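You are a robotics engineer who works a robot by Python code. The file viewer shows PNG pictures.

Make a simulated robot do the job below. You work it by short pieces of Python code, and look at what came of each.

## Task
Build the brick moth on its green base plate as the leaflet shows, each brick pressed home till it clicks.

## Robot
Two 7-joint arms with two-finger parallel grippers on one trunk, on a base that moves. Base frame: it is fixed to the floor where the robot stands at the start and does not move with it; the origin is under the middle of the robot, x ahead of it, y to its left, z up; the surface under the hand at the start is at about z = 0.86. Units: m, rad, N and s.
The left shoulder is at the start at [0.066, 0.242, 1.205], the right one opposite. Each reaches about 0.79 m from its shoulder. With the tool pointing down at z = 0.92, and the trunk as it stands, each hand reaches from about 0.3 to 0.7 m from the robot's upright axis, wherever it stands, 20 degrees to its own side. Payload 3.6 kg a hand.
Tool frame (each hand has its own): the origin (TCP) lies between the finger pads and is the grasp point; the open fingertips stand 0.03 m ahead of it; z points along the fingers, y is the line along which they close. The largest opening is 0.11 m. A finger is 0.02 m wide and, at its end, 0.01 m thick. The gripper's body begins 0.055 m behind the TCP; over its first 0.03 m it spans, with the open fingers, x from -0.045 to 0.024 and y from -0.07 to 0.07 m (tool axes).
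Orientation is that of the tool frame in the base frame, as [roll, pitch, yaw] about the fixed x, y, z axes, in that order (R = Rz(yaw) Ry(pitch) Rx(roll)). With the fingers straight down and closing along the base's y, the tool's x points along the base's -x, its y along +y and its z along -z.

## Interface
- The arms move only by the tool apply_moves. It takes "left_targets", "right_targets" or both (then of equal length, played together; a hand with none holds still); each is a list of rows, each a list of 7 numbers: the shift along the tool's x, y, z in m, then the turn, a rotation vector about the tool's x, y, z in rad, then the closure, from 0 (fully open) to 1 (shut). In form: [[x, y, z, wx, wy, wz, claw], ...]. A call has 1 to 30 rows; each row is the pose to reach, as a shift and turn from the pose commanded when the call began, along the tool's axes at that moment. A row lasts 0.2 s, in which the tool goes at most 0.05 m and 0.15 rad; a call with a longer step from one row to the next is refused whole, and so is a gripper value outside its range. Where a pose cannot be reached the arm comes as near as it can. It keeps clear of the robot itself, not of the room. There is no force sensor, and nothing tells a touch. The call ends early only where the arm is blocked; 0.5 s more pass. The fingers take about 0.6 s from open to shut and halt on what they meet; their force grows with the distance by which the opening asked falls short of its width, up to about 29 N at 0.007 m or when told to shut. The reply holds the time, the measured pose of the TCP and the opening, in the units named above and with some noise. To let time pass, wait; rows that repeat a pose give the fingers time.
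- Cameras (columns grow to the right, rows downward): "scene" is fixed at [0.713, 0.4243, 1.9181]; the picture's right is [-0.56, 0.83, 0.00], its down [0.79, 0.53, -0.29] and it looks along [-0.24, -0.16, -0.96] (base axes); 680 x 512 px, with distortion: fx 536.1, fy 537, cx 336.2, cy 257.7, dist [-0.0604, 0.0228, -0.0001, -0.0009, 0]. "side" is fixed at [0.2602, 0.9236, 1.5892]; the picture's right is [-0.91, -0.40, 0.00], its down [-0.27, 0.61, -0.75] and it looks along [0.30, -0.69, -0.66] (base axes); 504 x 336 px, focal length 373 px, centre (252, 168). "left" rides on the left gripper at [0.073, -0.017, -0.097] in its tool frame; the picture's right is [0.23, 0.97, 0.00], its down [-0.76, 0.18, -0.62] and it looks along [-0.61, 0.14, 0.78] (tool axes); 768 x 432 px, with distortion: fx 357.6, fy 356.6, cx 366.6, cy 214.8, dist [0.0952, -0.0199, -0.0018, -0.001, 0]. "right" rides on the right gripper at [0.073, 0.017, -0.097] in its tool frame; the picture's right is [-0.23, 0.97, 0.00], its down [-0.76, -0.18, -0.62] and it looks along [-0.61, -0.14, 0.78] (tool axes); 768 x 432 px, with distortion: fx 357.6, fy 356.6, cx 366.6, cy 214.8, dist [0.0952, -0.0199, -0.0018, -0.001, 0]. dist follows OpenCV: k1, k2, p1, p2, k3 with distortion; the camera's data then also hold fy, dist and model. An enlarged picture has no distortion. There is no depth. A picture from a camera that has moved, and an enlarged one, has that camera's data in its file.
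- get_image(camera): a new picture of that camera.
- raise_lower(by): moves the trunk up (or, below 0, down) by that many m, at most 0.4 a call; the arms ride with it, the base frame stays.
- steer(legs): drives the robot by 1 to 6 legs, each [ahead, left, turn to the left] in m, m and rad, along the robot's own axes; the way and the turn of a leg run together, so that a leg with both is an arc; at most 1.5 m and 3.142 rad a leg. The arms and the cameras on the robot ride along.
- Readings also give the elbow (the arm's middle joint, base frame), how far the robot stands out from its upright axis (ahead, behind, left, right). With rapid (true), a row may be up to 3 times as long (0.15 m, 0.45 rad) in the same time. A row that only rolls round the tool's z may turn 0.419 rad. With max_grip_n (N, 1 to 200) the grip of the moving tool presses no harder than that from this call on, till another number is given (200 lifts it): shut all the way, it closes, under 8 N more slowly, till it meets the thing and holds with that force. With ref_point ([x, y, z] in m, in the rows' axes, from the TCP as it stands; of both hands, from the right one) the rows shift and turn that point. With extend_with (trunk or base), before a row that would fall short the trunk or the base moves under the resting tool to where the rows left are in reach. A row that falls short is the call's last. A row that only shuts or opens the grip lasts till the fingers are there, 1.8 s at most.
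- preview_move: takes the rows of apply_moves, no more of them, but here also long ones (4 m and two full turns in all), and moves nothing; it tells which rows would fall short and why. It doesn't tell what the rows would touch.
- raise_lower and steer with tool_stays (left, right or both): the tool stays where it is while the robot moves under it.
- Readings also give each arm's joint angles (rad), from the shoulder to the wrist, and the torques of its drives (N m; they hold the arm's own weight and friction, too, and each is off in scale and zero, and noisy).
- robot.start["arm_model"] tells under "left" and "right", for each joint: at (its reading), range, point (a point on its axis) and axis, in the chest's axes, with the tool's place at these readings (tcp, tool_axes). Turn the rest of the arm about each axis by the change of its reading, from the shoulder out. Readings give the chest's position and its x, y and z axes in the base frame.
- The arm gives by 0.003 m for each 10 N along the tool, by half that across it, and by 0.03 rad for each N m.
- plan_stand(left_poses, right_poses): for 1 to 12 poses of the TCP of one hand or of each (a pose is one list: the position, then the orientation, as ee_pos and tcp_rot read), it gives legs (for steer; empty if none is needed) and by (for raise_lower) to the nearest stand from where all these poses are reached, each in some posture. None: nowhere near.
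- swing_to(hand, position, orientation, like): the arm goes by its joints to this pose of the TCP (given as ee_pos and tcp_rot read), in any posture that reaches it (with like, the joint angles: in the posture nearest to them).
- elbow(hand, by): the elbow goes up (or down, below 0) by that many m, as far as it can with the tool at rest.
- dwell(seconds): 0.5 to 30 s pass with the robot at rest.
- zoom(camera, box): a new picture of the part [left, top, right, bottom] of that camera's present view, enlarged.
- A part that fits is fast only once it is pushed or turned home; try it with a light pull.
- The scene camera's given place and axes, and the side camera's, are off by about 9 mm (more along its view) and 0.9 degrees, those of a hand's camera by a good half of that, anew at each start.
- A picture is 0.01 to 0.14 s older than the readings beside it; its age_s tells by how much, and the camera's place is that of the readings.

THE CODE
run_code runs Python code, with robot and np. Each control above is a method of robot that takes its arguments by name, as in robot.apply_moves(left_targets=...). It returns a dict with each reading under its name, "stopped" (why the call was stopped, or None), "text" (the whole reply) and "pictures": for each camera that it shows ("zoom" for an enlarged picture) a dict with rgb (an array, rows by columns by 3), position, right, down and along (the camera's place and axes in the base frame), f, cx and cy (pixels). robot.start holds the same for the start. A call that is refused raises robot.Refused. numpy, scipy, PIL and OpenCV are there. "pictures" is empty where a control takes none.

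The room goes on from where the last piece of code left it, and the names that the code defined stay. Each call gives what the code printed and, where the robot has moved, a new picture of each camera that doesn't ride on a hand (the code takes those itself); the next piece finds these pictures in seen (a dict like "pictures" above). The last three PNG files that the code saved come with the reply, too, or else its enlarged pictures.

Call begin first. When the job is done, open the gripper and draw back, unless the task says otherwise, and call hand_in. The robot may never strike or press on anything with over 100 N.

Request:
begin()

```text
The code runs in /workdir/runs/start0.
t: 0.0
left_ee_pos: [0.3883, 0.2761, 1.203]
left_tcp_rot: [3.142, 0.0, -3.14]
left_gripper_width: 0.1097
left_joint angles: [2.391, 1.028, -1.766, 1.995, 2.861, -2.239, 1.787]
left_joint torques: [8.76, -5.27, 3.39, -2.19, -0.07, 0.04, -0.01]
left_elbow: [0.2129, 0.4922, 1.3184]
right_ee_pos: [0.4517, -0.1206, 1.1492]
right_tcp_rot: [-3.141, 0.001, 3.14]
right_gripper_width: 0.11
right_joint angles: [2.149, 0.55, -1.716, 1.775, -1.808, 1.936, -2.569]
right_joint torques: [13.52, -0.49, 7.2, -2.13, 0.13, 0.06, 0.05]
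right_elbow: [0.3238, -0.3788, 1.3219]
trunk travel left (down, up): [-0.321, 0.443]
robot x, y, heading: [-0.0019, 0.0032, -0.002]
stands out: [0.509, 0.27, 0.563, 0.445]
chest position: [0.0472, 0.0002, 1.2067]
chest axes: [[0.9915, 0.0, -0.1301], [0.0, 1.0, -0.0001], [0.1301, 0.0001, 0.9915]]
at 0 s; pictures: scene, side
```

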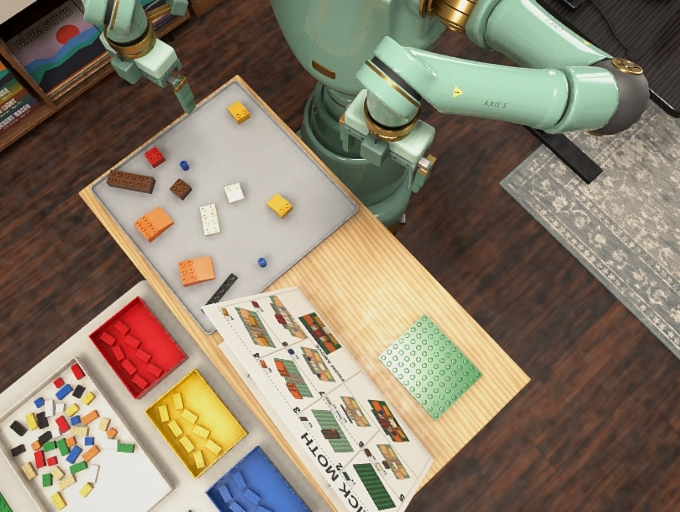

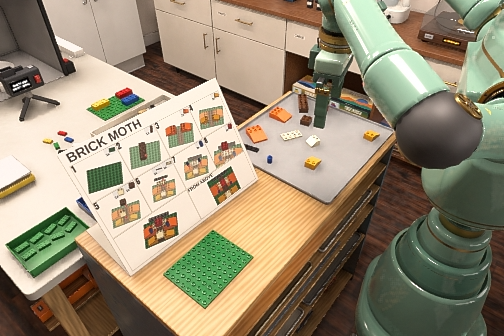

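```python
from PIL import Image
import cv2, time
print(robot.start.keys())
print(robot.start['arm_model'])
def save(p,name):
    Image.fromarray(p['rgb'] if isinstance(p,dict) else p).save(name)
r=robot.zoom(camera='side',box=[50,70,270,280]); save(r['pictures']['zoom'],'z1.png')
print({k:v for k,v in r['pictures']['zoom'].items() if k!='rgb'}, r['pictures']['zoom']['rgb'].shape)
r=robot.get_image(camera='left'); save(r['pictures']['left'],'l.png')
print({k:v for k,v in r['pictures']['left'].items() if k!='rgb'})
r=robot.get_image(camera='right'); save(r['pictures']['right'],'r.png')
print(r['text'])
```

```text
dict_keys(['stopped', 'text', 't', 'left_ee_pos', 'left_tcp_rot', 'left_gripper_width', 'left_joint angles', 'left_joint torques', 'left_elbow', 'right_ee_pos', 'right_tcp_rot', 'right_gripper_width', 'right_joint angles', 'right_joint torques', 'right_elbow', 'trunk travel left (down, up)', 'robot x, y, heading', 'stands out', 'chest position', 'chest axes', 'pictures', 'arm_model'])
{'left': {'at': [2.39128, 1.02835, -1.76697, 1.99509, 2.8599, -2.23926, 1.78774], 'range': [[-1.15192, 2.96706], [-0.40143, 2.56563], [-2.56563, 2.56563], [0.03491, 2.51327], [-2.86234, 2.86234], [-2.86234, 2.86234], [-3.00197, 3.00197]], 'point': [[0.0194, 0.1736, 0.0002], [0.0194, 0.2416, 0.0002], [0.0523, 0.3218, 0.0356], [0.15, 0.4941, 0.1322], [0.2146, 0.4357, 0.1741], [0.3139, 0.2763, 0.2297], [0.3211, 0.2763, 0.1752]], 'axis': [[0.0, -1.0, -0.0001], [-0.7319, -0.0001, 0.6815], [-0.3518, -0.8564, -0.3779], [0.6041, 0.1007, -0.7905], [-0.5069, 0.814, -0.2837], [-0.904, 0.1857, 0.3851], [-0.1309, 0.0004, 0.9914]], 'slides': [False, False, False, False, False, False, False], 'tcp': [0.3388, 0.2762, 0.0413], 'tool_axes': [[-0.9914, -0.001, -0.1309], [-0.0009, 1.0, -0.0005], [0.1309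, -0.0004, -0.9914]]}, 'right': {'at': [2.14798, 0.54978, -1.71531, 1.77483, -1.80868, 1.9354, -2.56947], 'range': [[-1.15192, 2.96706], [-0.40143, 2.56563], [-2.56563, 2.56563], [0.03491, 2.51327], [-2.86234, 2.86234], [-2.86234, 2.86234], [-3.00197, 3.00197]], 'point': [[0.0194, -0.1738, 0.0002], [0.0194, -0.2418, 0.0002], [0.0862, -0.2907, 0.0438], [0.2571, -0.3803, 0.1501], [0.3134, -0.3043, 0.1703], [0.3832, -0.1217, 0.1828], [0.3904, -0.1217, 0.1283]], 'axis': [[0.0, -1.0, -0.0001], [0.5461, 0.0001, -0.8377], [0.7143, -0.5226, 0.4655], [-0.4773, 0.1228, 0.8701], [0.3565, 0.9321, 0.064], [-0.4002, 0.7279, -0.5568], [0.1297, 0.0, -0.9916]], 'slides': [False, False, False, False, False, False, False], 'tcp': [0.4079, -0.1217, -0.0056], 'tool_axes': [[-0.9916, -0.0003, -0.1297], [-0.0003, 1.0, 0.0], [0.1297, 0.0, -0.9916]]}}
{'position': array([0.2602, 0.9236, 1.5892]), 'right': array([-0.9144, -0.4048,  0.    ]), 'down': array([-0.2681,  0.6055, -0.7493]), 'along': array([ 0.3033, -0.6852, -0.6622]), 'f': 596.5, 'cx': 399.2, 'cy': 156.8, 'age_s': 0.023} (336, 504, 3)
{'position': array([0.3153, 0.2593, 1.3027]), 'right': array([-0.228 ,  0.9736, -0.0012]), 'down': array([0.7621, 0.1793, 0.6222]), 'along': array([ 0.606 ,  0.1409, -0.7829]), 'f': 357.6, 'cx': 366.6, 'cy': 214.8, 'fy': 356.6, 'dist': array([ 0.0952, -0.0199, -0.0018, -0.001 ,  0.    ]), 'model': 'radial', 'age_s': 0.022}
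taken
at 0 s; pictures: z1.png, l.png, r.png
```

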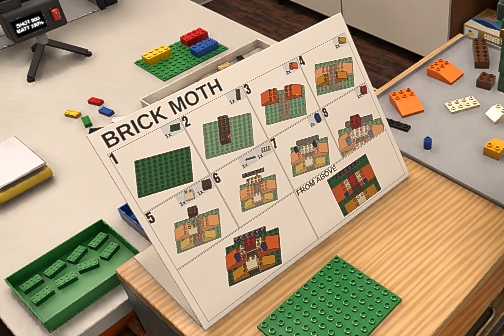

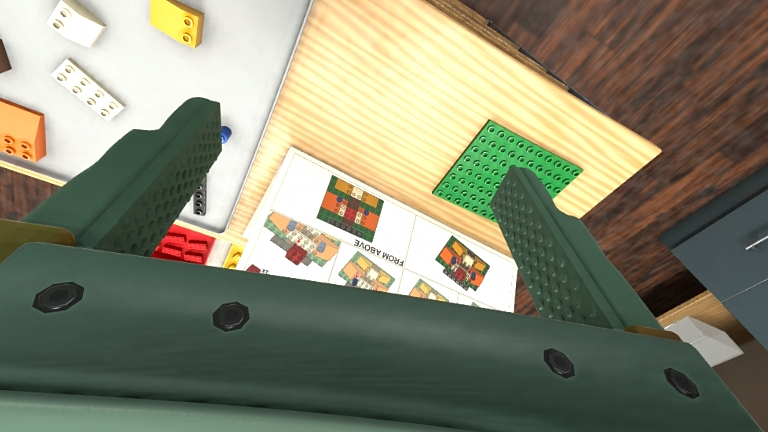

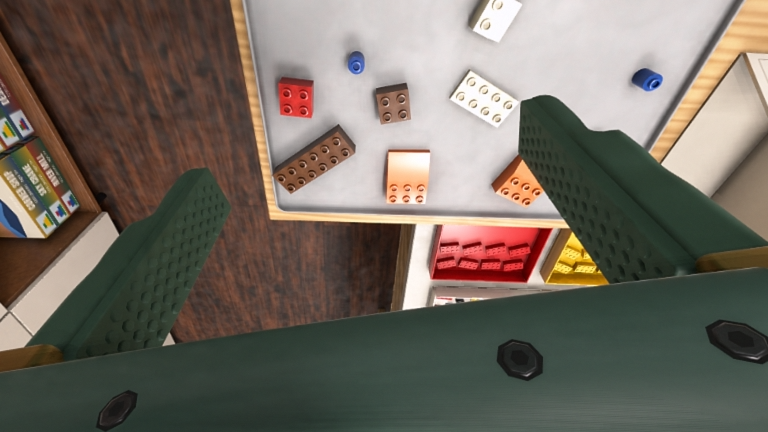

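```python
def zoom(cam,box,name=None):
    r=robot.zoom(camera=cam,box=[int(b) for b in box]); p=r['pictures']['zoom']
    if name: save(p,name)
    return p
ims=[]
for box in ([75,125,165,205],[150,90,240,170],[100,160,190,240],[160,130,250,210]):
    ims.append(zoom('side',box)['rgb'])
print([i.shape for i in ims])
save(np.vstack([np.hstack(ims[:2]),np.hstack(ims[2:])]),'z1.png')
ims=[]
for box in ([200,280,320,390],[270,290,390,400],[270,370,390,480],[320,390,440,510]):
    ims.append(zoom('scene',box)['rgb'][::-1,::-1])
print([i.shape for i in ims])
save(np.vstack([np.hstack(ims[:2]),np.hstack(ims[2:])]),'z2.png')
```

```text
[(336, 504, 3), (336, 504, 3), (336, 504, 3), (336, 504, 3)]
[(513, 680, 3), (513, 680, 3), (513, 680, 3), (513, 680, 3)]
at 0 s; pictures: z1.png, z2.png
```

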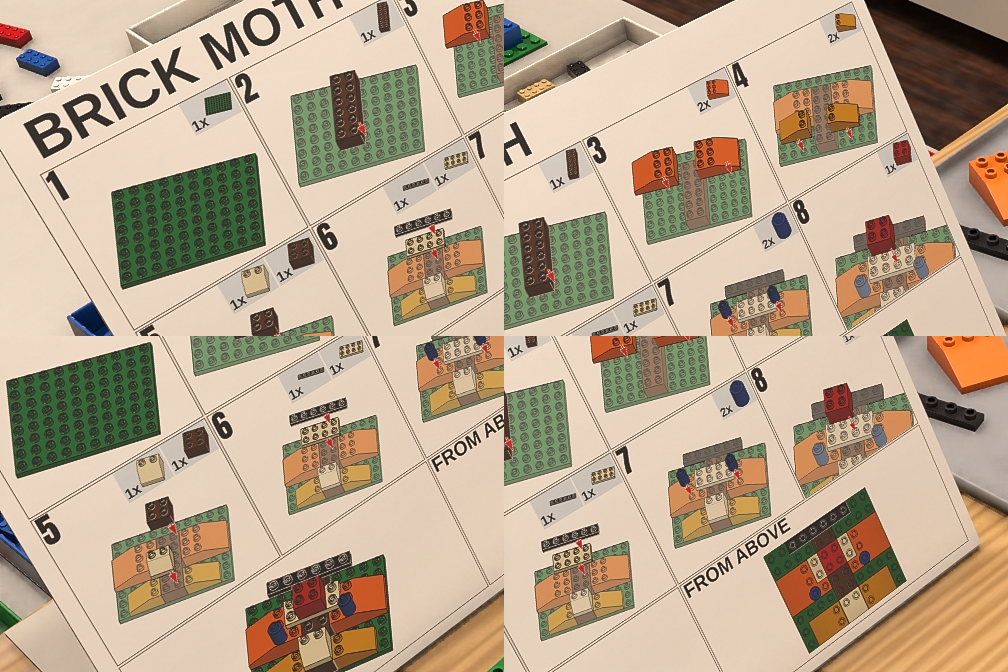

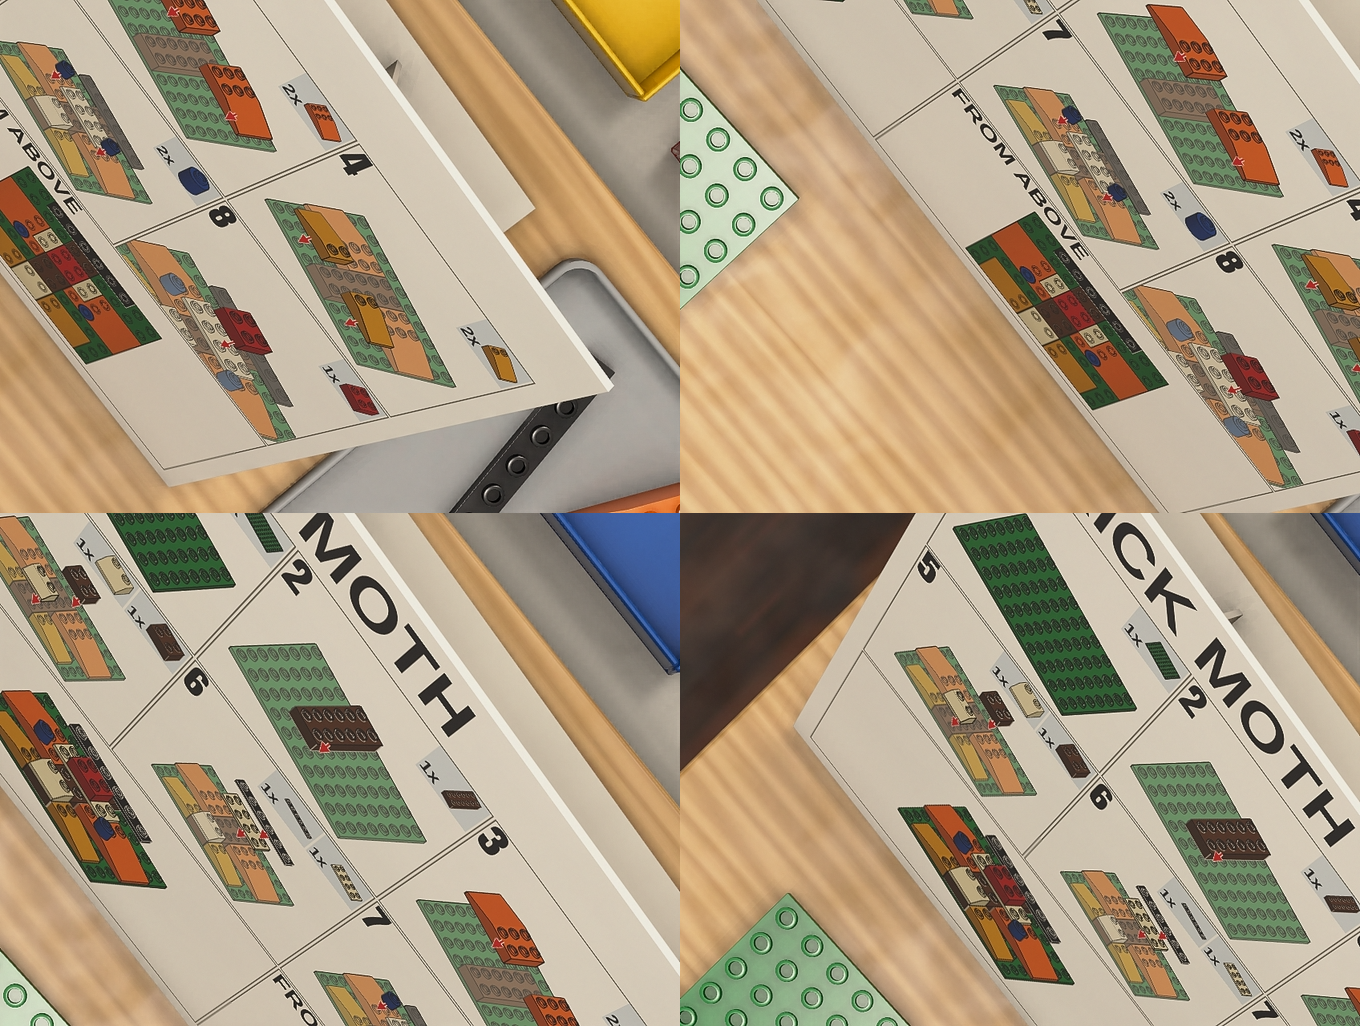

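```python
from scipy.spatial.transform import Rotation as Rot
np.set_printoptions(precision=4,suppress=True,linewidth=160)
def K_of(p):
    return np.array([[p['f'],0,p['cx']],[0,p.get('fy',p['f']),p['cy']],[0,0,1.]]), np.array(p.get('dist',np.zeros(5)),float)
def Rc_of(p):
    R=np.array([p['right'],p['down'],p['along']],float).T
    u,s,vt=np.linalg.svd(R); return u@vt
def ray(p,uv):
    K,d=K_of(p); uv=np.array(uv,float).reshape(-1,1,2)
    n=cv2.undistortPointsIter(uv,K,d,None,None,(cv2.TERM_CRITERIA_COUNT|cv2.TERM_CRITERIA_EPS,50,1e-10)).reshape(-1,2)
    v=np.c_[n,np.ones(len(n))]@Rc_of(p).T
    return v/np.linalg.norm(v,axis=1,keepdims=True)
def onz(p,uv,z):
    v=ray(p,uv); o=np.array(p['position'])
    return o+v*((z-o[2])/v[:,2])[:,None]
def proj(p,X):
    K,d=K_of(p); X=np.array(X,float).reshape(-1,3)
    Xc=(X-np.array(p['position']))@Rc_of(p)
    return cv2.projectPoints(Xc,np.zeros(3),np.zeros(3),K,d)[0].reshape(-1,2)
def tri(obs):
    A=np.zeros((3,3));b=np.zeros(3)
    for p,uv in obs:
        v=ray(p,uv)[0]; M=np.eye(3)-np.outer(v,v); A+=M; b+=M@np.array(p['position'])
    X=np.linalg.solve(A,b)
    return X,[np.round(proj(p,X)[0]-uv,1) for p,uv in obs]
S=robot.start['pictures']; sc,sd=S['scene'],S['side']
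for n,a,b in [('leaf BR',(298,287),(258,181)),('leaf BL',(432,461),(131,277)),('leaf TR',(203,306),(216,78)),('plate1',(425,315),(253,258)),('plate2',(482,375),(207,307)),('plate3',(436,420),(164,274)),('plate4',(379,358),(214,230)),('y1',(238,108),(371,133)),('y2',(280,203),(313,161))]:
    print(n,*tri([(sc,a),(sd,b)]))
print(onz(sc,[(237,75),(530,379),(80,192),(358,210),(208,333)],0.86))
```

```text
leaf BR [0.5464 0.221  0.8732] [array([0.1, 3.1]), array([ 2.1, -0.7])]
leaf BL [0.6784 0.6149 0.8758] [array([0.8, 3.1]), array([ 2.6, -0.7])]
leaf TR [0.6901 0.1699 1.1334] [array([0.1, 2.5]), array([ 1.4, -0.4])]
plate1 [0.4548 0.4625 0.8771] [array([0.3, 3.4]), array([ 2.8, -0.9])]
plate2 [0.4926 0.6123 0.8821] [array([0.5, 2.3]), array([ 2.1, -0.7])]
plate3 [0.6132 0.5825 0.8829] [array([0.8, 3.3]), array([ 2.8, -0.8])]
plate4 [0.5742 0.4308 0.8801] [array([0.3, 2.3]), array([ 1.8, -0.5])]
y1 [ 0.2962 -0.1151  0.8914] [array([-0.3,  4.6]), array([ 3. , -1.4])]
y2 [0.4258 0.0919 0.8893] [array([-0.1,  4.1]), array([ 2.7, -1.1])]
[[ 0.2042 -0.1937  0.86  ]
 [ 0.4392  0.6962  0.86  ]
 [ 0.6301 -0.3008  0.86  ]
 [ 0.3308  0.224   0.86  ]
 [ 0.7158  0.1197  0.86  ]]
at 0 s; pictures: none, as the robot has not moved
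```

```python
last={'r':robot.start}
def pose_of(r,h):
    T=np.eye(4); T[:3,:3]=Rot.from_euler('xyz',r[h+'_tcp_rot']).as_matrix(); T[:3,3]=r[h+'_ee_pos']; return T
def mk(R,p):
    T=np.eye(4);T[:3,:3]=R;T[:3,3]=p;return T
def Rdown(yaw=0.,tilt=0.):
    # yaw=0: tool x = -X, y=+Y ; tilt>0: fingers point forward (to tool -x)
    return Rot.from_euler('z',yaw).as_matrix()@Rot.from_euler('y',-tilt).as_matrix()@np.diag([-1.,1,-1])
cmd={h:pose_of(robot.start,h) for h in('left','right')}
claw={'left':0.,'right':0.}
def rows_to(h,T,c=None,step=0.04,rstep=0.12,T0=None,minrows=1):
    T0=cmd[h] if T0 is None else T0
    D=np.linalg.inv(T0)@T; rv=Rot.from_matrix(D[:3,:3]).as_rotvec(); d=D[:3,3]
    n=max(minrows,int(np.ceil(max(np.linalg.norm(d)/step,np.linalg.norm(rv)/rstep))))
    c=claw[h] if c is None else c
    return [list(map(float,np.r_[d*k/n,rv*k/n,c])) for k in range(1,n+1)]
def preview(h,T):
    r=robot.preview_move(**{h+'_targets':rows_to(h,T,step=0.05,rstep=0.15)[:30]}); return r['text']
def err(h,r=None):
    r=last['r'] if r is None else r
    M=pose_of(r,h); return (M[:3,3]-cmd[h][:3,3])*1000, np.degrees(Rot.from_matrix(M[:3,:3]@cmd[h][:3,:3].T).as_rotvec())
def move(h,T,c=None,step=0.04,rstep=0.12,verbose=True,minrows=1,**kw):
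    while True:
        rows=rows_to(h,T,c,step,rstep,minrows=minrows)
        part=rows[:30]
        r=robot.apply_moves(**{h+'_targets':part},**kw); last['r']=r
        e=part[-1]; cmd[h]=cmd[h]@mk(Rot.from_rotvec(e[3:6]).as_matrix(),e[:3]); claw[h]=e[6]
        if r['stopped'] or len(rows)<=30: break
    ep,er=err(h)
    if verbose or r['stopped']: print(h,'pos',np.array(r[h+'_ee_pos']),'err mm',ep.round(1),'deg',er.round(2),'w',r[h+'_gripper_width'],'stopped:',r['stopped'])
    if r['stopped']: print(r['text'].split('\n')[0])
    return r
def img(h,name=None):
    r=robot.get_image(camera=h); p=r['pictures'][h]
    if name: save(p,name)
    return p
Tv=mk(Rdown(np.radians(-18),np.radians(40)),[0.50,0.44,1.13])
print(preview('left',Tv))
r=robot.dwell(seconds=0.5); print(r['text']); print(r['left_ee_pos'],r['left_tcp_rot'], r['pictures'].keys())
```

```text
every row is in reach
t: 0.5
left_ee_pos: [0.3883, 0.2761, 1.203]
left_tcp_rot: [3.142, 0.0, 3.141]
left_gripper_width: 0.1097
left_joint angles: [2.391, 1.028, -1.766, 1.995, 2.861, -2.239, 1.787]
left_joint torques: [8.53, -5.45, 3.38, -1.76, -0.07, -0.03, 0.01]
left_elbow: [0.2129, 0.4922, 1.3184]
right_ee_pos: [0.4517, -0.1205, 1.1492]
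right_tcp_rot: [-3.141, -0.001, 3.14]
right_gripper_width: 0.11
right_joint angles: [2.149, 0.55, -1.716, 1.775, -1.808, 1.936, -2.569]
right_joint torques: [13.64, -0.5, 6.78, -1.56, 0.08, 0.1, -0.01]
right_elbow: [0.3238, -0.3788, 1.3219]
trunk travel left (down, up): [-0.321, 0.443]
robot x, y, heading: [-0.0019, 0.0032, -0.002]
stands out: [0.509, 0.27, 0.563, 0.445]
chest position: [0.0472, 0.0002, 1.2067]
chest axes: [[0.9915, 0.0, -0.1301], [0.0, 1.0, -0.0001], [0.1301, 0.0001, 0.9915]]
[0.3883, 0.2761, 1.203] [3.142, 0.0, 3.141] dict_keys([])
at 1 s; pictures: scene, side
```

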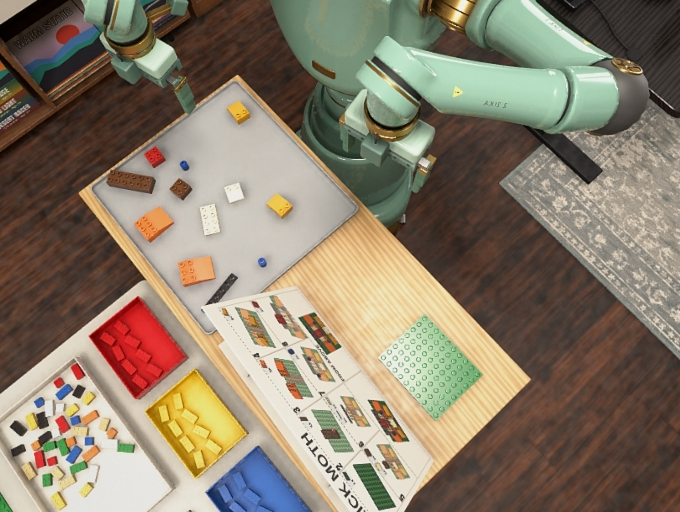

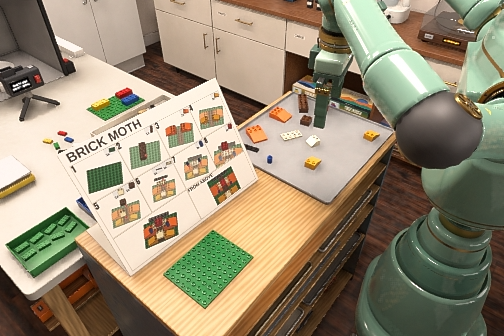

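```python
cmd={'left':mk(Rdown(),[0.3883,0.2761,1.203]),'right':mk(Rdown(),[0.4517,-0.1206,1.1492])}
r=move('left',Tv)
p=img('left','l.png'); save(p['rgb'][::-1,::-1],'l.png')
print(r['left_joint angles'], r['pictures'].keys())
```

```text
left pos [0.4999 0.4403 1.13  ] err mm [-0.1  0.3  0. ] deg [ 0.04  0.05 -0.12] w 0.1097 stopped: None
[1.862, 1.518, -1.504, 1.876, 1.967, -1.279, 0.412] dict_keys([])
at 3 s; pictures: scene, side, l.png
```

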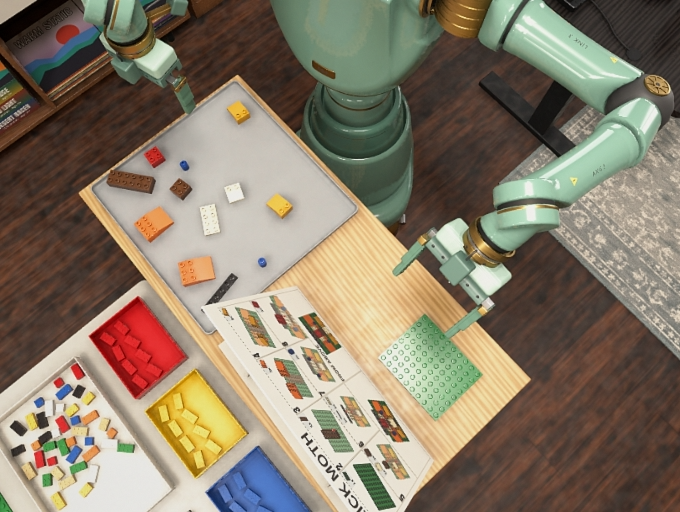

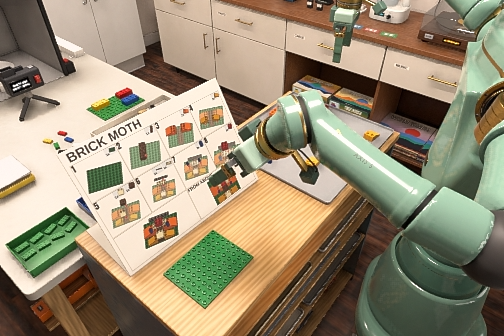

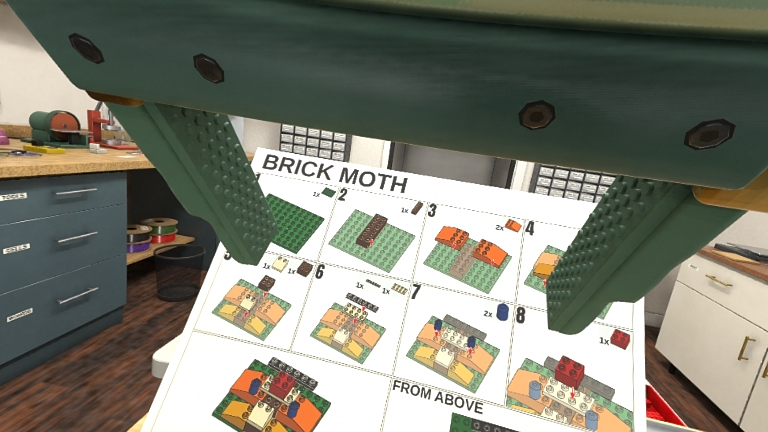

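```python
def zflip(h,cx,cy,w,name,scale=1.5):
    # cx,cy in flipped picture coords
    x,y=767-cx,431-cy; hh=w*432/768
    p=zoom(h,[x-w/2,y-hh/2,x+w/2,y+hh/2])
    im=p['rgb'][::-1,::-1]
    im=cv2.resize(im,None,fx=scale,fy=scale,interpolation=cv2.INTER_CUBIC)
    save(im,name); return p
zflip('left',375,238,160,'a.png');zflip('left',470,255,160,'b.png');zflip('left',255,298,170,'c.png');
```

```text
at 3 s; pictures: a.png, b.png, c.png
```

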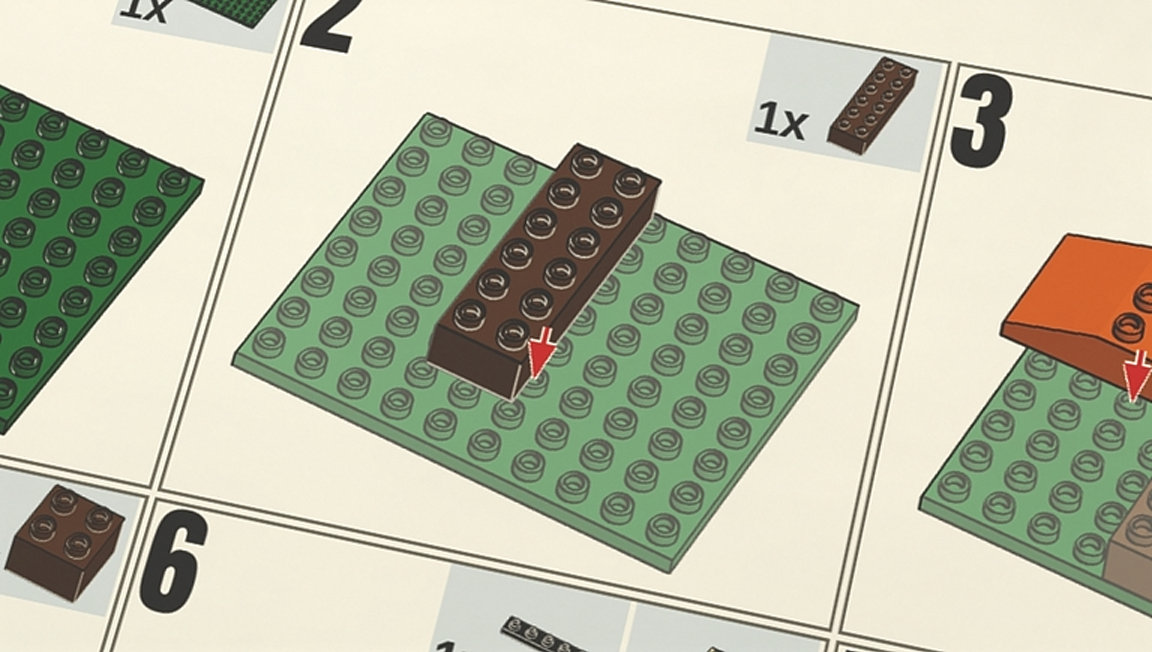

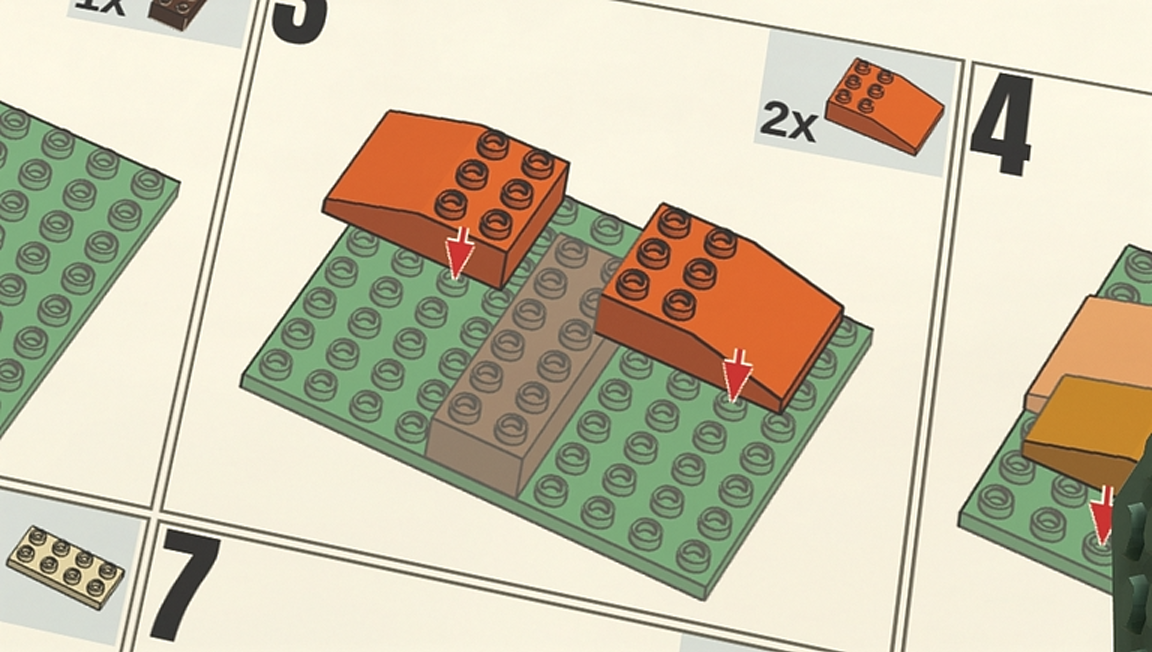

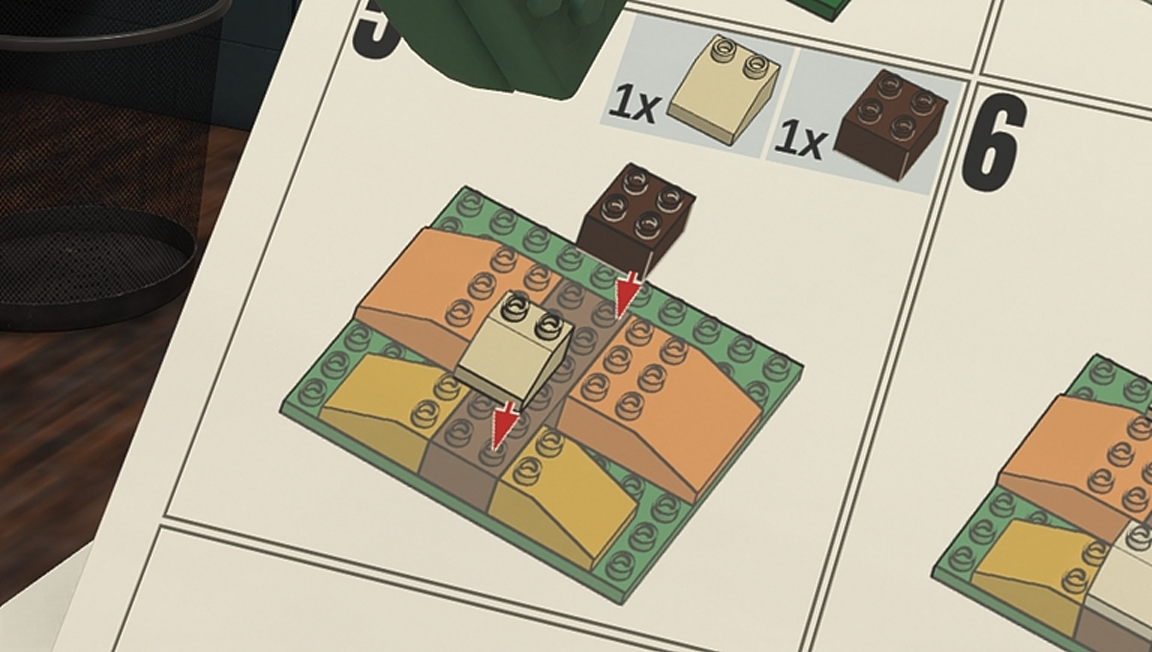

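```python
zflip('left',355,320,170,'a.png');zflip('left',455,345,180,'b.png');zflip('left',570,380,180,'c.png');
```

```text
at 3 s; pictures: a.png, b.png, c.png
```

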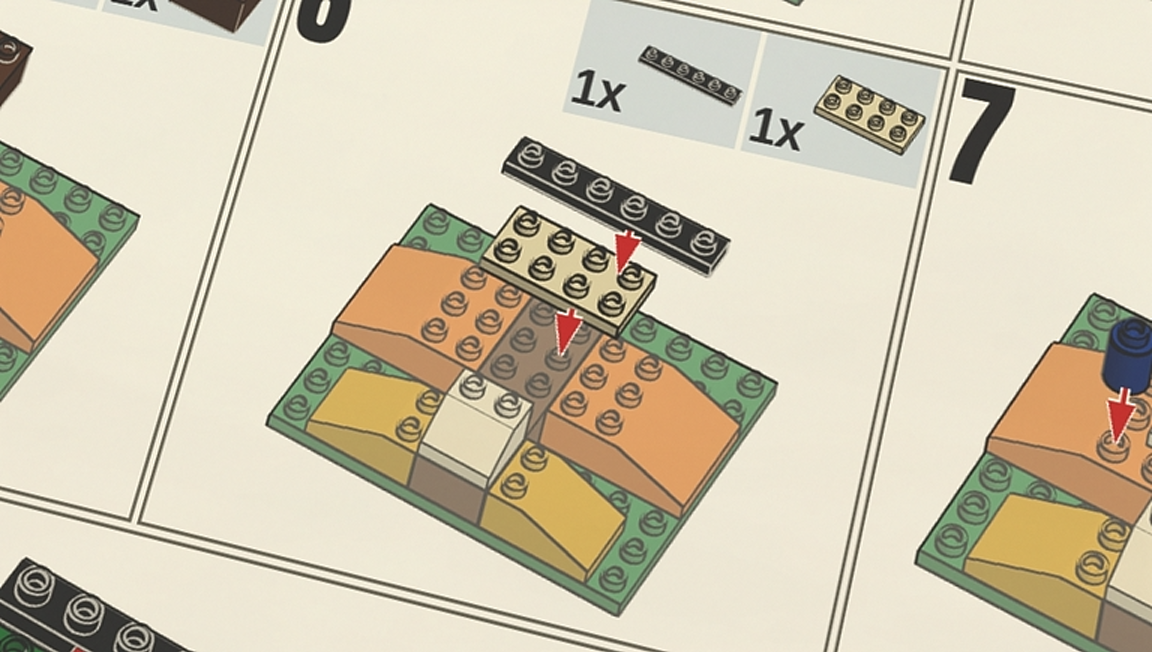

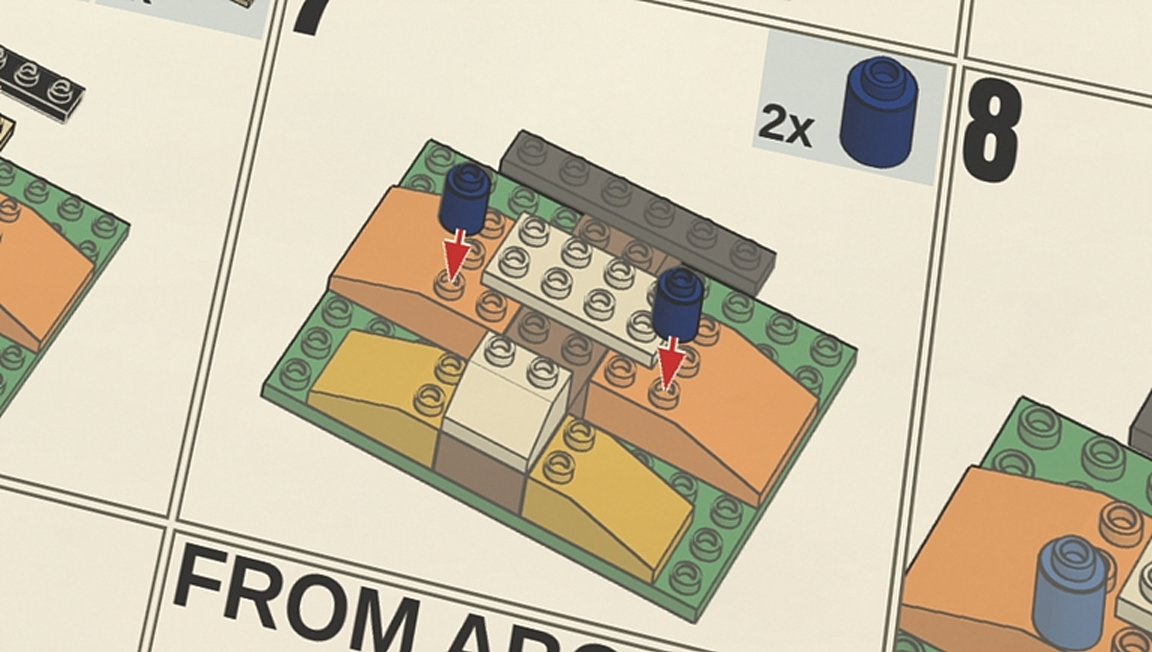

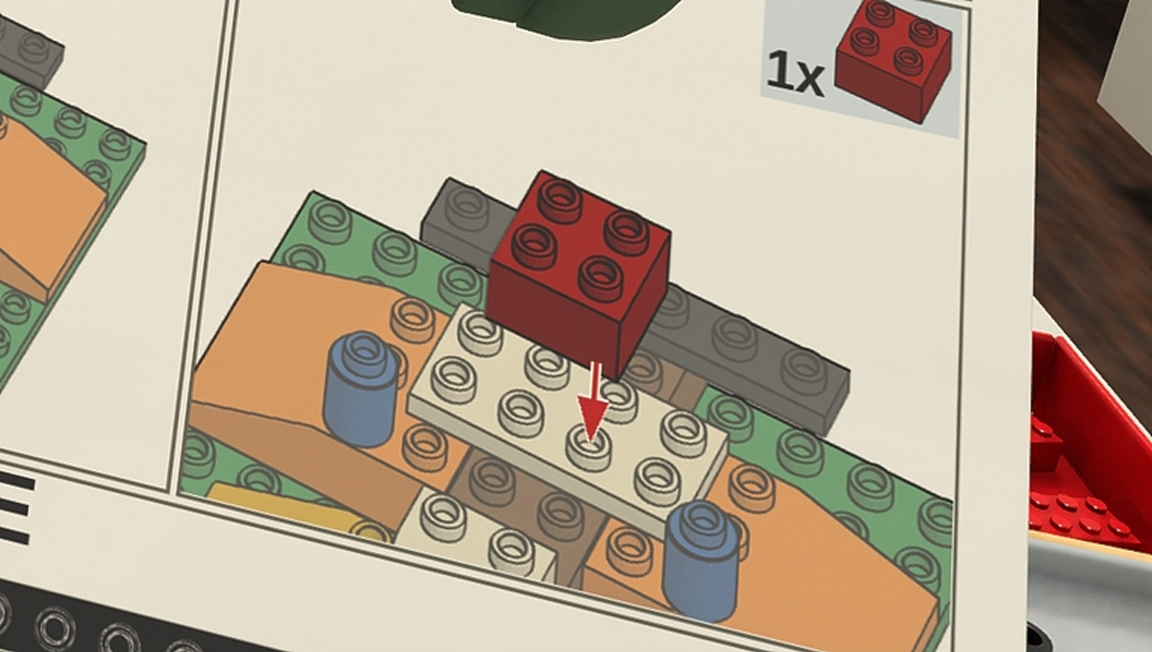

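```python
Tv2=mk(Rdown(np.radians(-18),np.radians(30)),[0.485,0.37,1.09])
r=move('left',Tv2)
p=img('left'); save(p['rgb'][::-1,::-1],'l.png')
```

```text
left pos [0.4855 0.3727 1.0897] err mm [ 0.5  2.7 -0.3] deg [0.2  0.03 0.25] w 0.1097 stopped: None
at 4 s; pictures: scene, side, l.png
```

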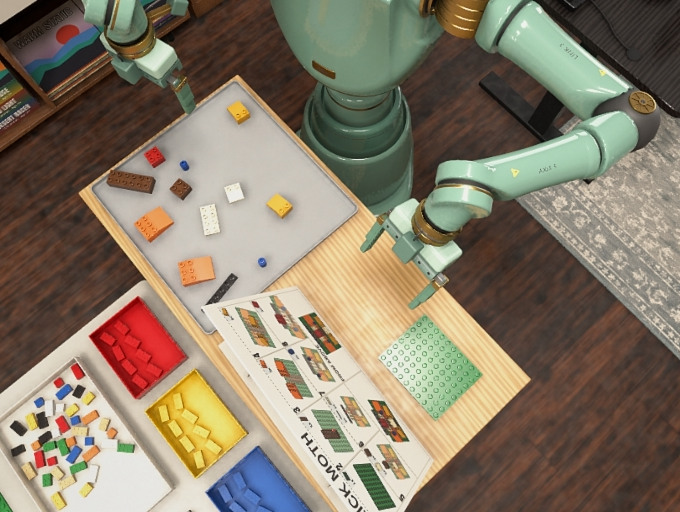

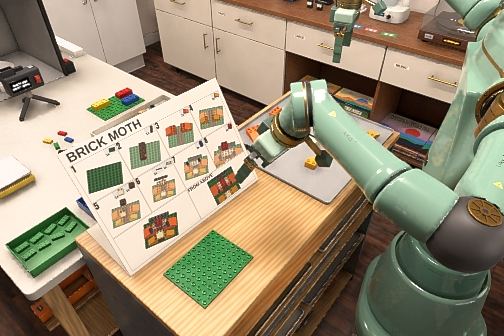

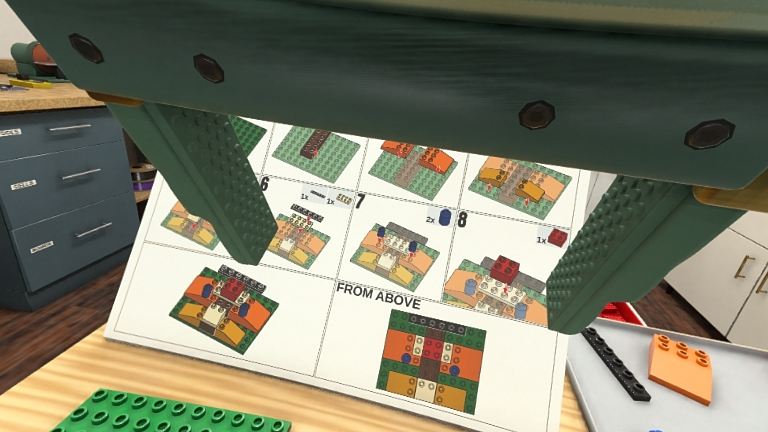

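```python
zflip('left',520,185,160,'a.png');zflip('left',225,308,190,'b.png');zflip('left',432,361,210,'c.png');
print(robot.get_image(camera='left')['text'])
r=robot.dwell(seconds=0.5); print(err('left',r))
```

```text
taken
(array([ 0.6,  2.8, -0.1]), array([0.1034, 0.0628, 0.1926]))
at 4 s; pictures: scene, side, a.png, b.png, c.png
```

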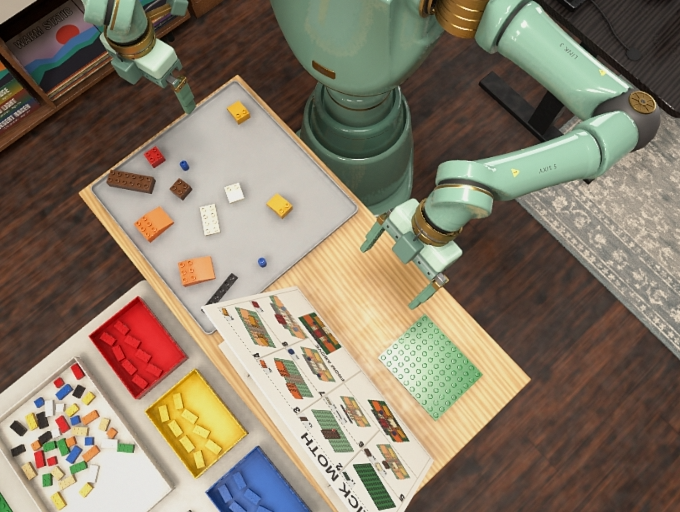

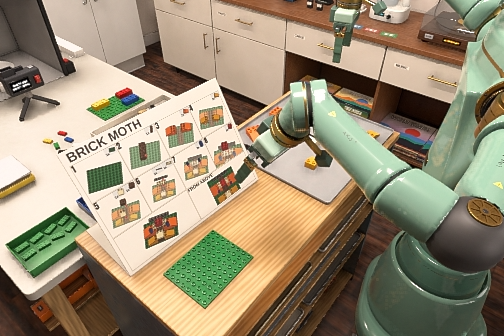

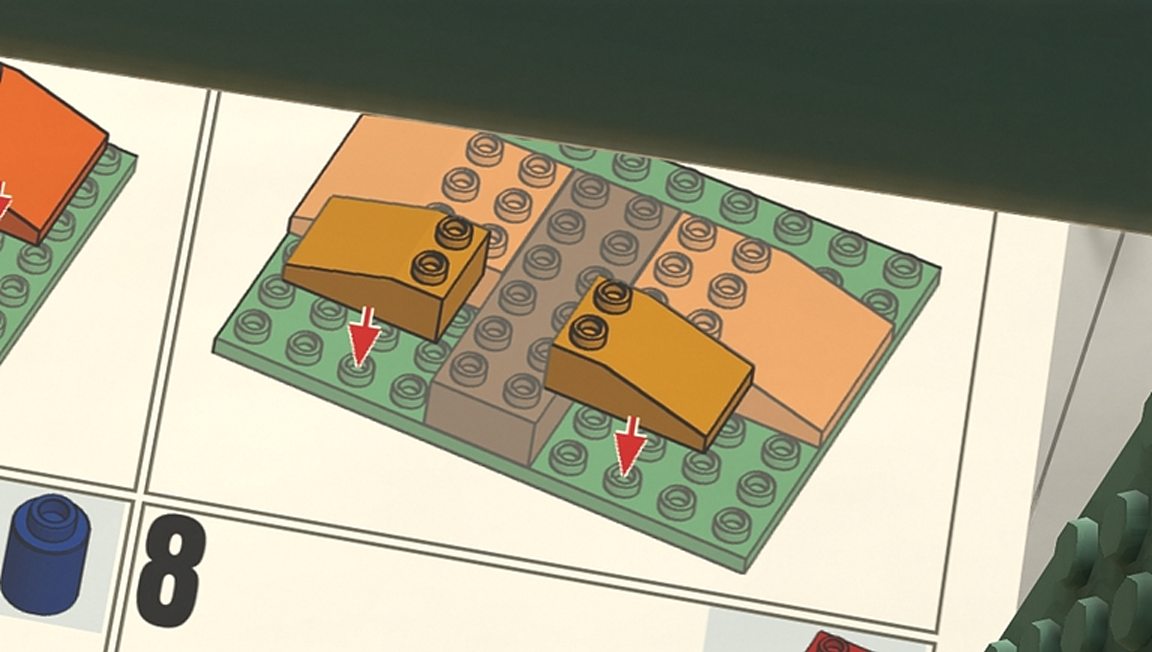

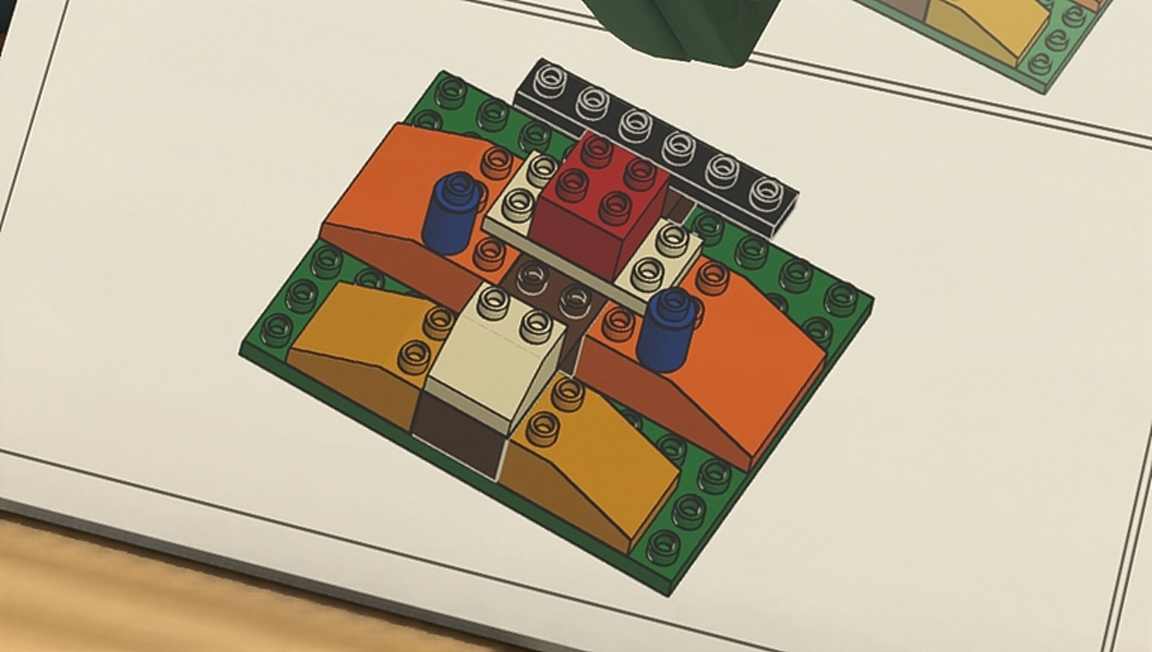

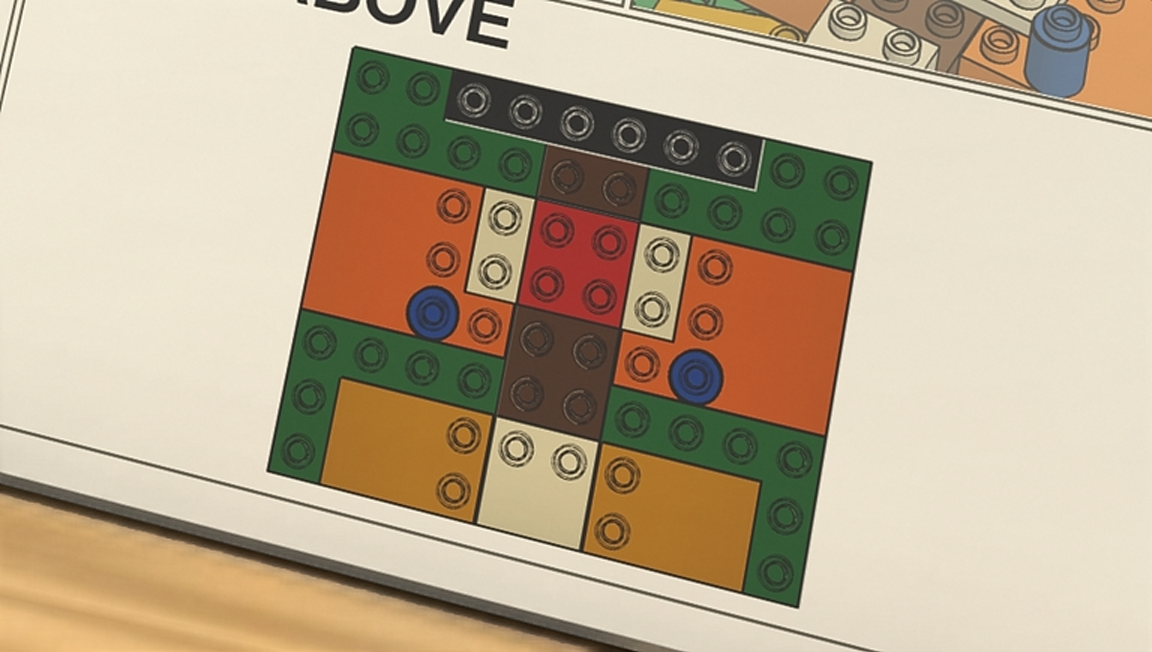

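```python
r=move('left',mk(Rdown(np.radians(-14)),[0.48,0.535,0.99]))
print(r['text'])
p=img('left','l.png')
z=zoom('left',[290,70,450,160],'z.png'); print({k:v for k,v in z.items() if k!='rgb'})
```

```text
left pos [0.4799 0.5361 0.9911] err mm [-0.1  1.1  1.1] deg [-0.23  0.18 -0.19] w 0.1097 stopped: None
t: 5.8
left_ee_pos: [0.4799, 0.5361, 0.9911]
left_tcp_rot: [-3.137, -0.002, 2.894]
left_gripper_width: 0.1097
left_joint angles: [1.689, 1.248, -1.648, 1.323, 2.154, -1.799, 0.391]
left_joint torques: [10.08, 0.53, 3.86, 0.36, -0.08, 0.07, 0.04]
left_elbow: [0.1896, 0.5265, 1.2067]
right_ee_pos: [0.4511, -0.1224, 1.1495]
right_tcp_rot: [-3.141, -0.001, 3.14]
right_gripper_width: 0.11
right_joint angles: [2.142, 0.55, -1.717, 1.775, -1.81, 1.93, -2.567]
right_joint torques: [13.14, -0.91, 7.12, -1.83, 0.11, 0.05, 0.03]
right_elbow: [0.322, -0.3779, 1.3226]
left joints allow a turn about the tool's z of: [3.491, -2.618]
trunk travel left (down, up): [-0.321, 0.443]
robot x, y, heading: [-0.0019, 0.0032, -0.002]
stands out: [0.539, 0.27, 0.606, 0.445]
chest position: [0.0459, 0.0007, 1.2101]
chest axes: [[0.9918, 0.0, -0.1277], [0.0, 1.0, 0.0], [0.1277, 0.0, 0.9918]]
{'position': array([0.4055, 0.5368, 1.0883]), 'right': array([ 0.0173,  0.9999, -0.0033]), 'down': array([ 0.784 , -0.0115,  0.6207]), 'along': array([ 0.6205, -0.0134, -0.784 ]), 'f': 1728.6, 'cx': 367.4, 'cy': 694.3, 'age_s': 0.043}
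at 6 s; pictures: scene, side, l.png, z.png
```

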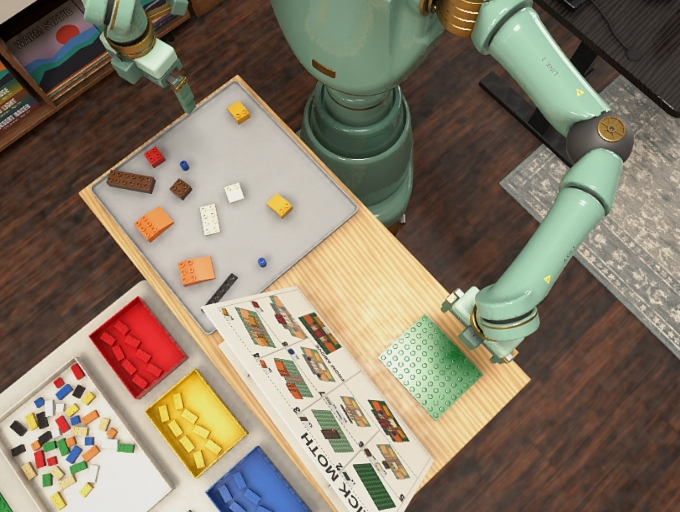

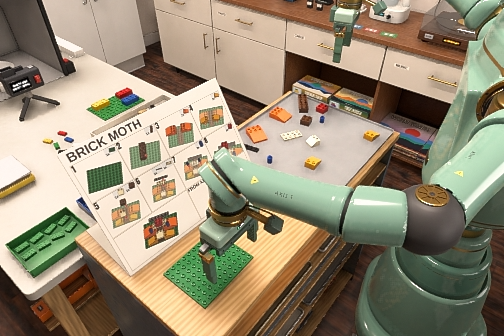

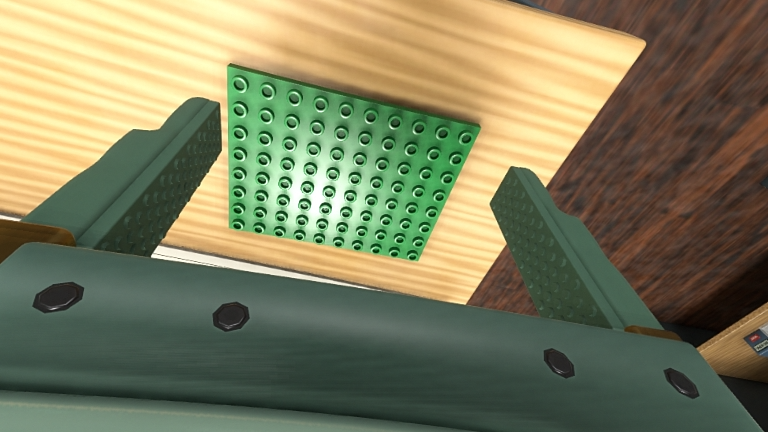

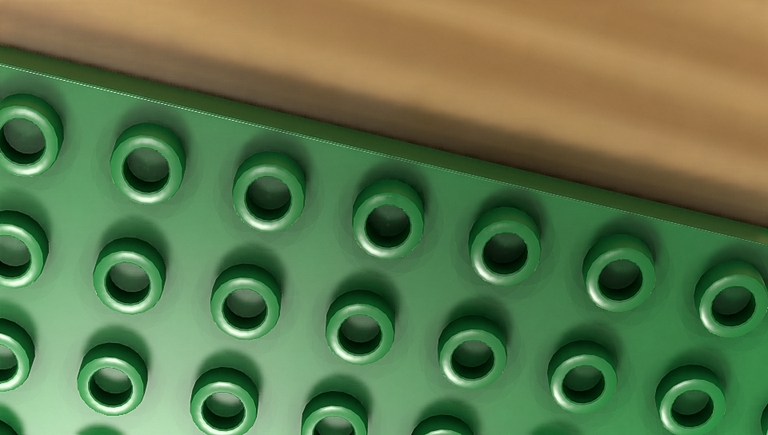

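```python
def Tcam(p): return mk(Rc_of(p),p['position'])
def avgT(Ts):
    return mk(Rot.from_matrix([T[:3,:3] for T in Ts]).mean().as_matrix(),np.mean([T[:3,3] for T in Ts],0))
def zoom_pts(h,base,X,margin=8,minw=128):
    uv=proj(base,X); lo=uv.min(0)-margin; hi=uv.max(0)+margin
    H,W=base['rgb'].shape[:2]
    lo=np.maximum(lo,0); hi=np.minimum(hi,[W,H])
    c=(lo+hi)/2; w=max(hi[0]-lo[0],(hi[1]-lo[1])*W/H,minw); hh=w*H/W
    c=np.clip(c,[w/2,hh/2],[W-w/2,H-hh/2])
    return zoom(h,np.round([c[0]-w/2,c[1]-hh/2,c[0]+w/2,c[1]+hh/2]))
for i in range(4):
    q=img('left'); print(q['position'],q['along'],q['right'])
corn=onz(p,[(227,66),(479,127),(418,261),(229,228)],0.866); print(corn, np.linalg.norm(corn-np.roll(corn,1,0),axis=1))
pc=corn.mean(0)
views=[]
def take_view():
    r=robot.dwell(seconds=0.5); last['r']=r
    b=img('left'); z=zoom_pts('left',b,corn,margin=14)
    views.append(dict(base=b,z=z,tcp=pose_of(r,'left'),cmd=cmd['left'].copy(),q=r['left_joint angles']))
take_view()
def look_pose(target,yaw,tilt,dist,ang=24):
    R=Rdown(np.radians(yaw),np.radians(tilt))
    a=np.radians(ang); d=np.array([-np.sin(a),0.10,np.cos(a)]); d/=np.linalg.norm(d)
    cam=target-dist*(R@d)
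    return mk(R,cam-R@np.array([0.073,-0.017,-0.097]))
VP=[(-14,0,0.33),(25,0,0.26),(65,-8,0.27),(20,-18,0.26),(-14,15,0.25),(-55,0,0.26),(-95,-8,0.27),(-50,-18,0.26),(-14,-15,0.24)]
for v in VP:
    T=look_pose(pc,*v); print(v,T[:3,3],preview('left',T)[:200])
```

```text
[0.4055 0.5368 1.0883] [ 0.6205 -0.0134 -0.784 ] [ 0.0173  0.9999 -0.0033]
[0.4055 0.5368 1.0883] [ 0.6205 -0.0134 -0.784 ] [ 0.0173  0.9999 -0.0033]
[0.4055 0.5368 1.0883] [ 0.6205 -0.0134 -0.784 ] [ 0.0173  0.9999 -0.0033]
[0.4055 0.5368 1.0883] [ 0.6205 -0.0134 -0.784 ] [ 0.0173  0.9999 -0.0033]
[[0.4693 0.4535 0.866 ]
 [0.5091 0.6079 0.866 ]
 [0.6341 0.5774 0.866 ]
 [0.5935 0.4218 0.866 ]] [0.1282 0.1595 0.1287 0.1607]
(-14, 0, 0.33) [0.4889 0.5144 1.069 ] every row is in reach
(25, 0, 0.26) [0.526  0.4935 1.0053] every row is in reach
(65, -8, 0.27) [0.554  0.4972 1.018 ] every row is in reach
(20, -18, 0.26) [0.5662 0.5111 1.0085] left hand would fall short: row 5 (row 5: the arm is stretched; short by 0.017 m and 0.122 rad; the last pose is in reach with the trunk moved by -0.1 m; with extend_with the robot looks for a place f
(-14, 15, 0.25) [0.4905 0.5223 0.9845] every row is in reach
(-55, 0, 0.26) [0.5258 0.5365 1.0053] every row is in reach
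(-95, -8, 0.27) [0.543  0.5312 1.018 ] every row is in reach
(-50, -18, 0.26) [0.5527 0.4999 1.0085] every row is in reach
(-14, -15, 0.24) [0.5576 0.5065 0.9893] every row is in reach
at 6 s; pictures: scene, side, 044_zoom.png
```

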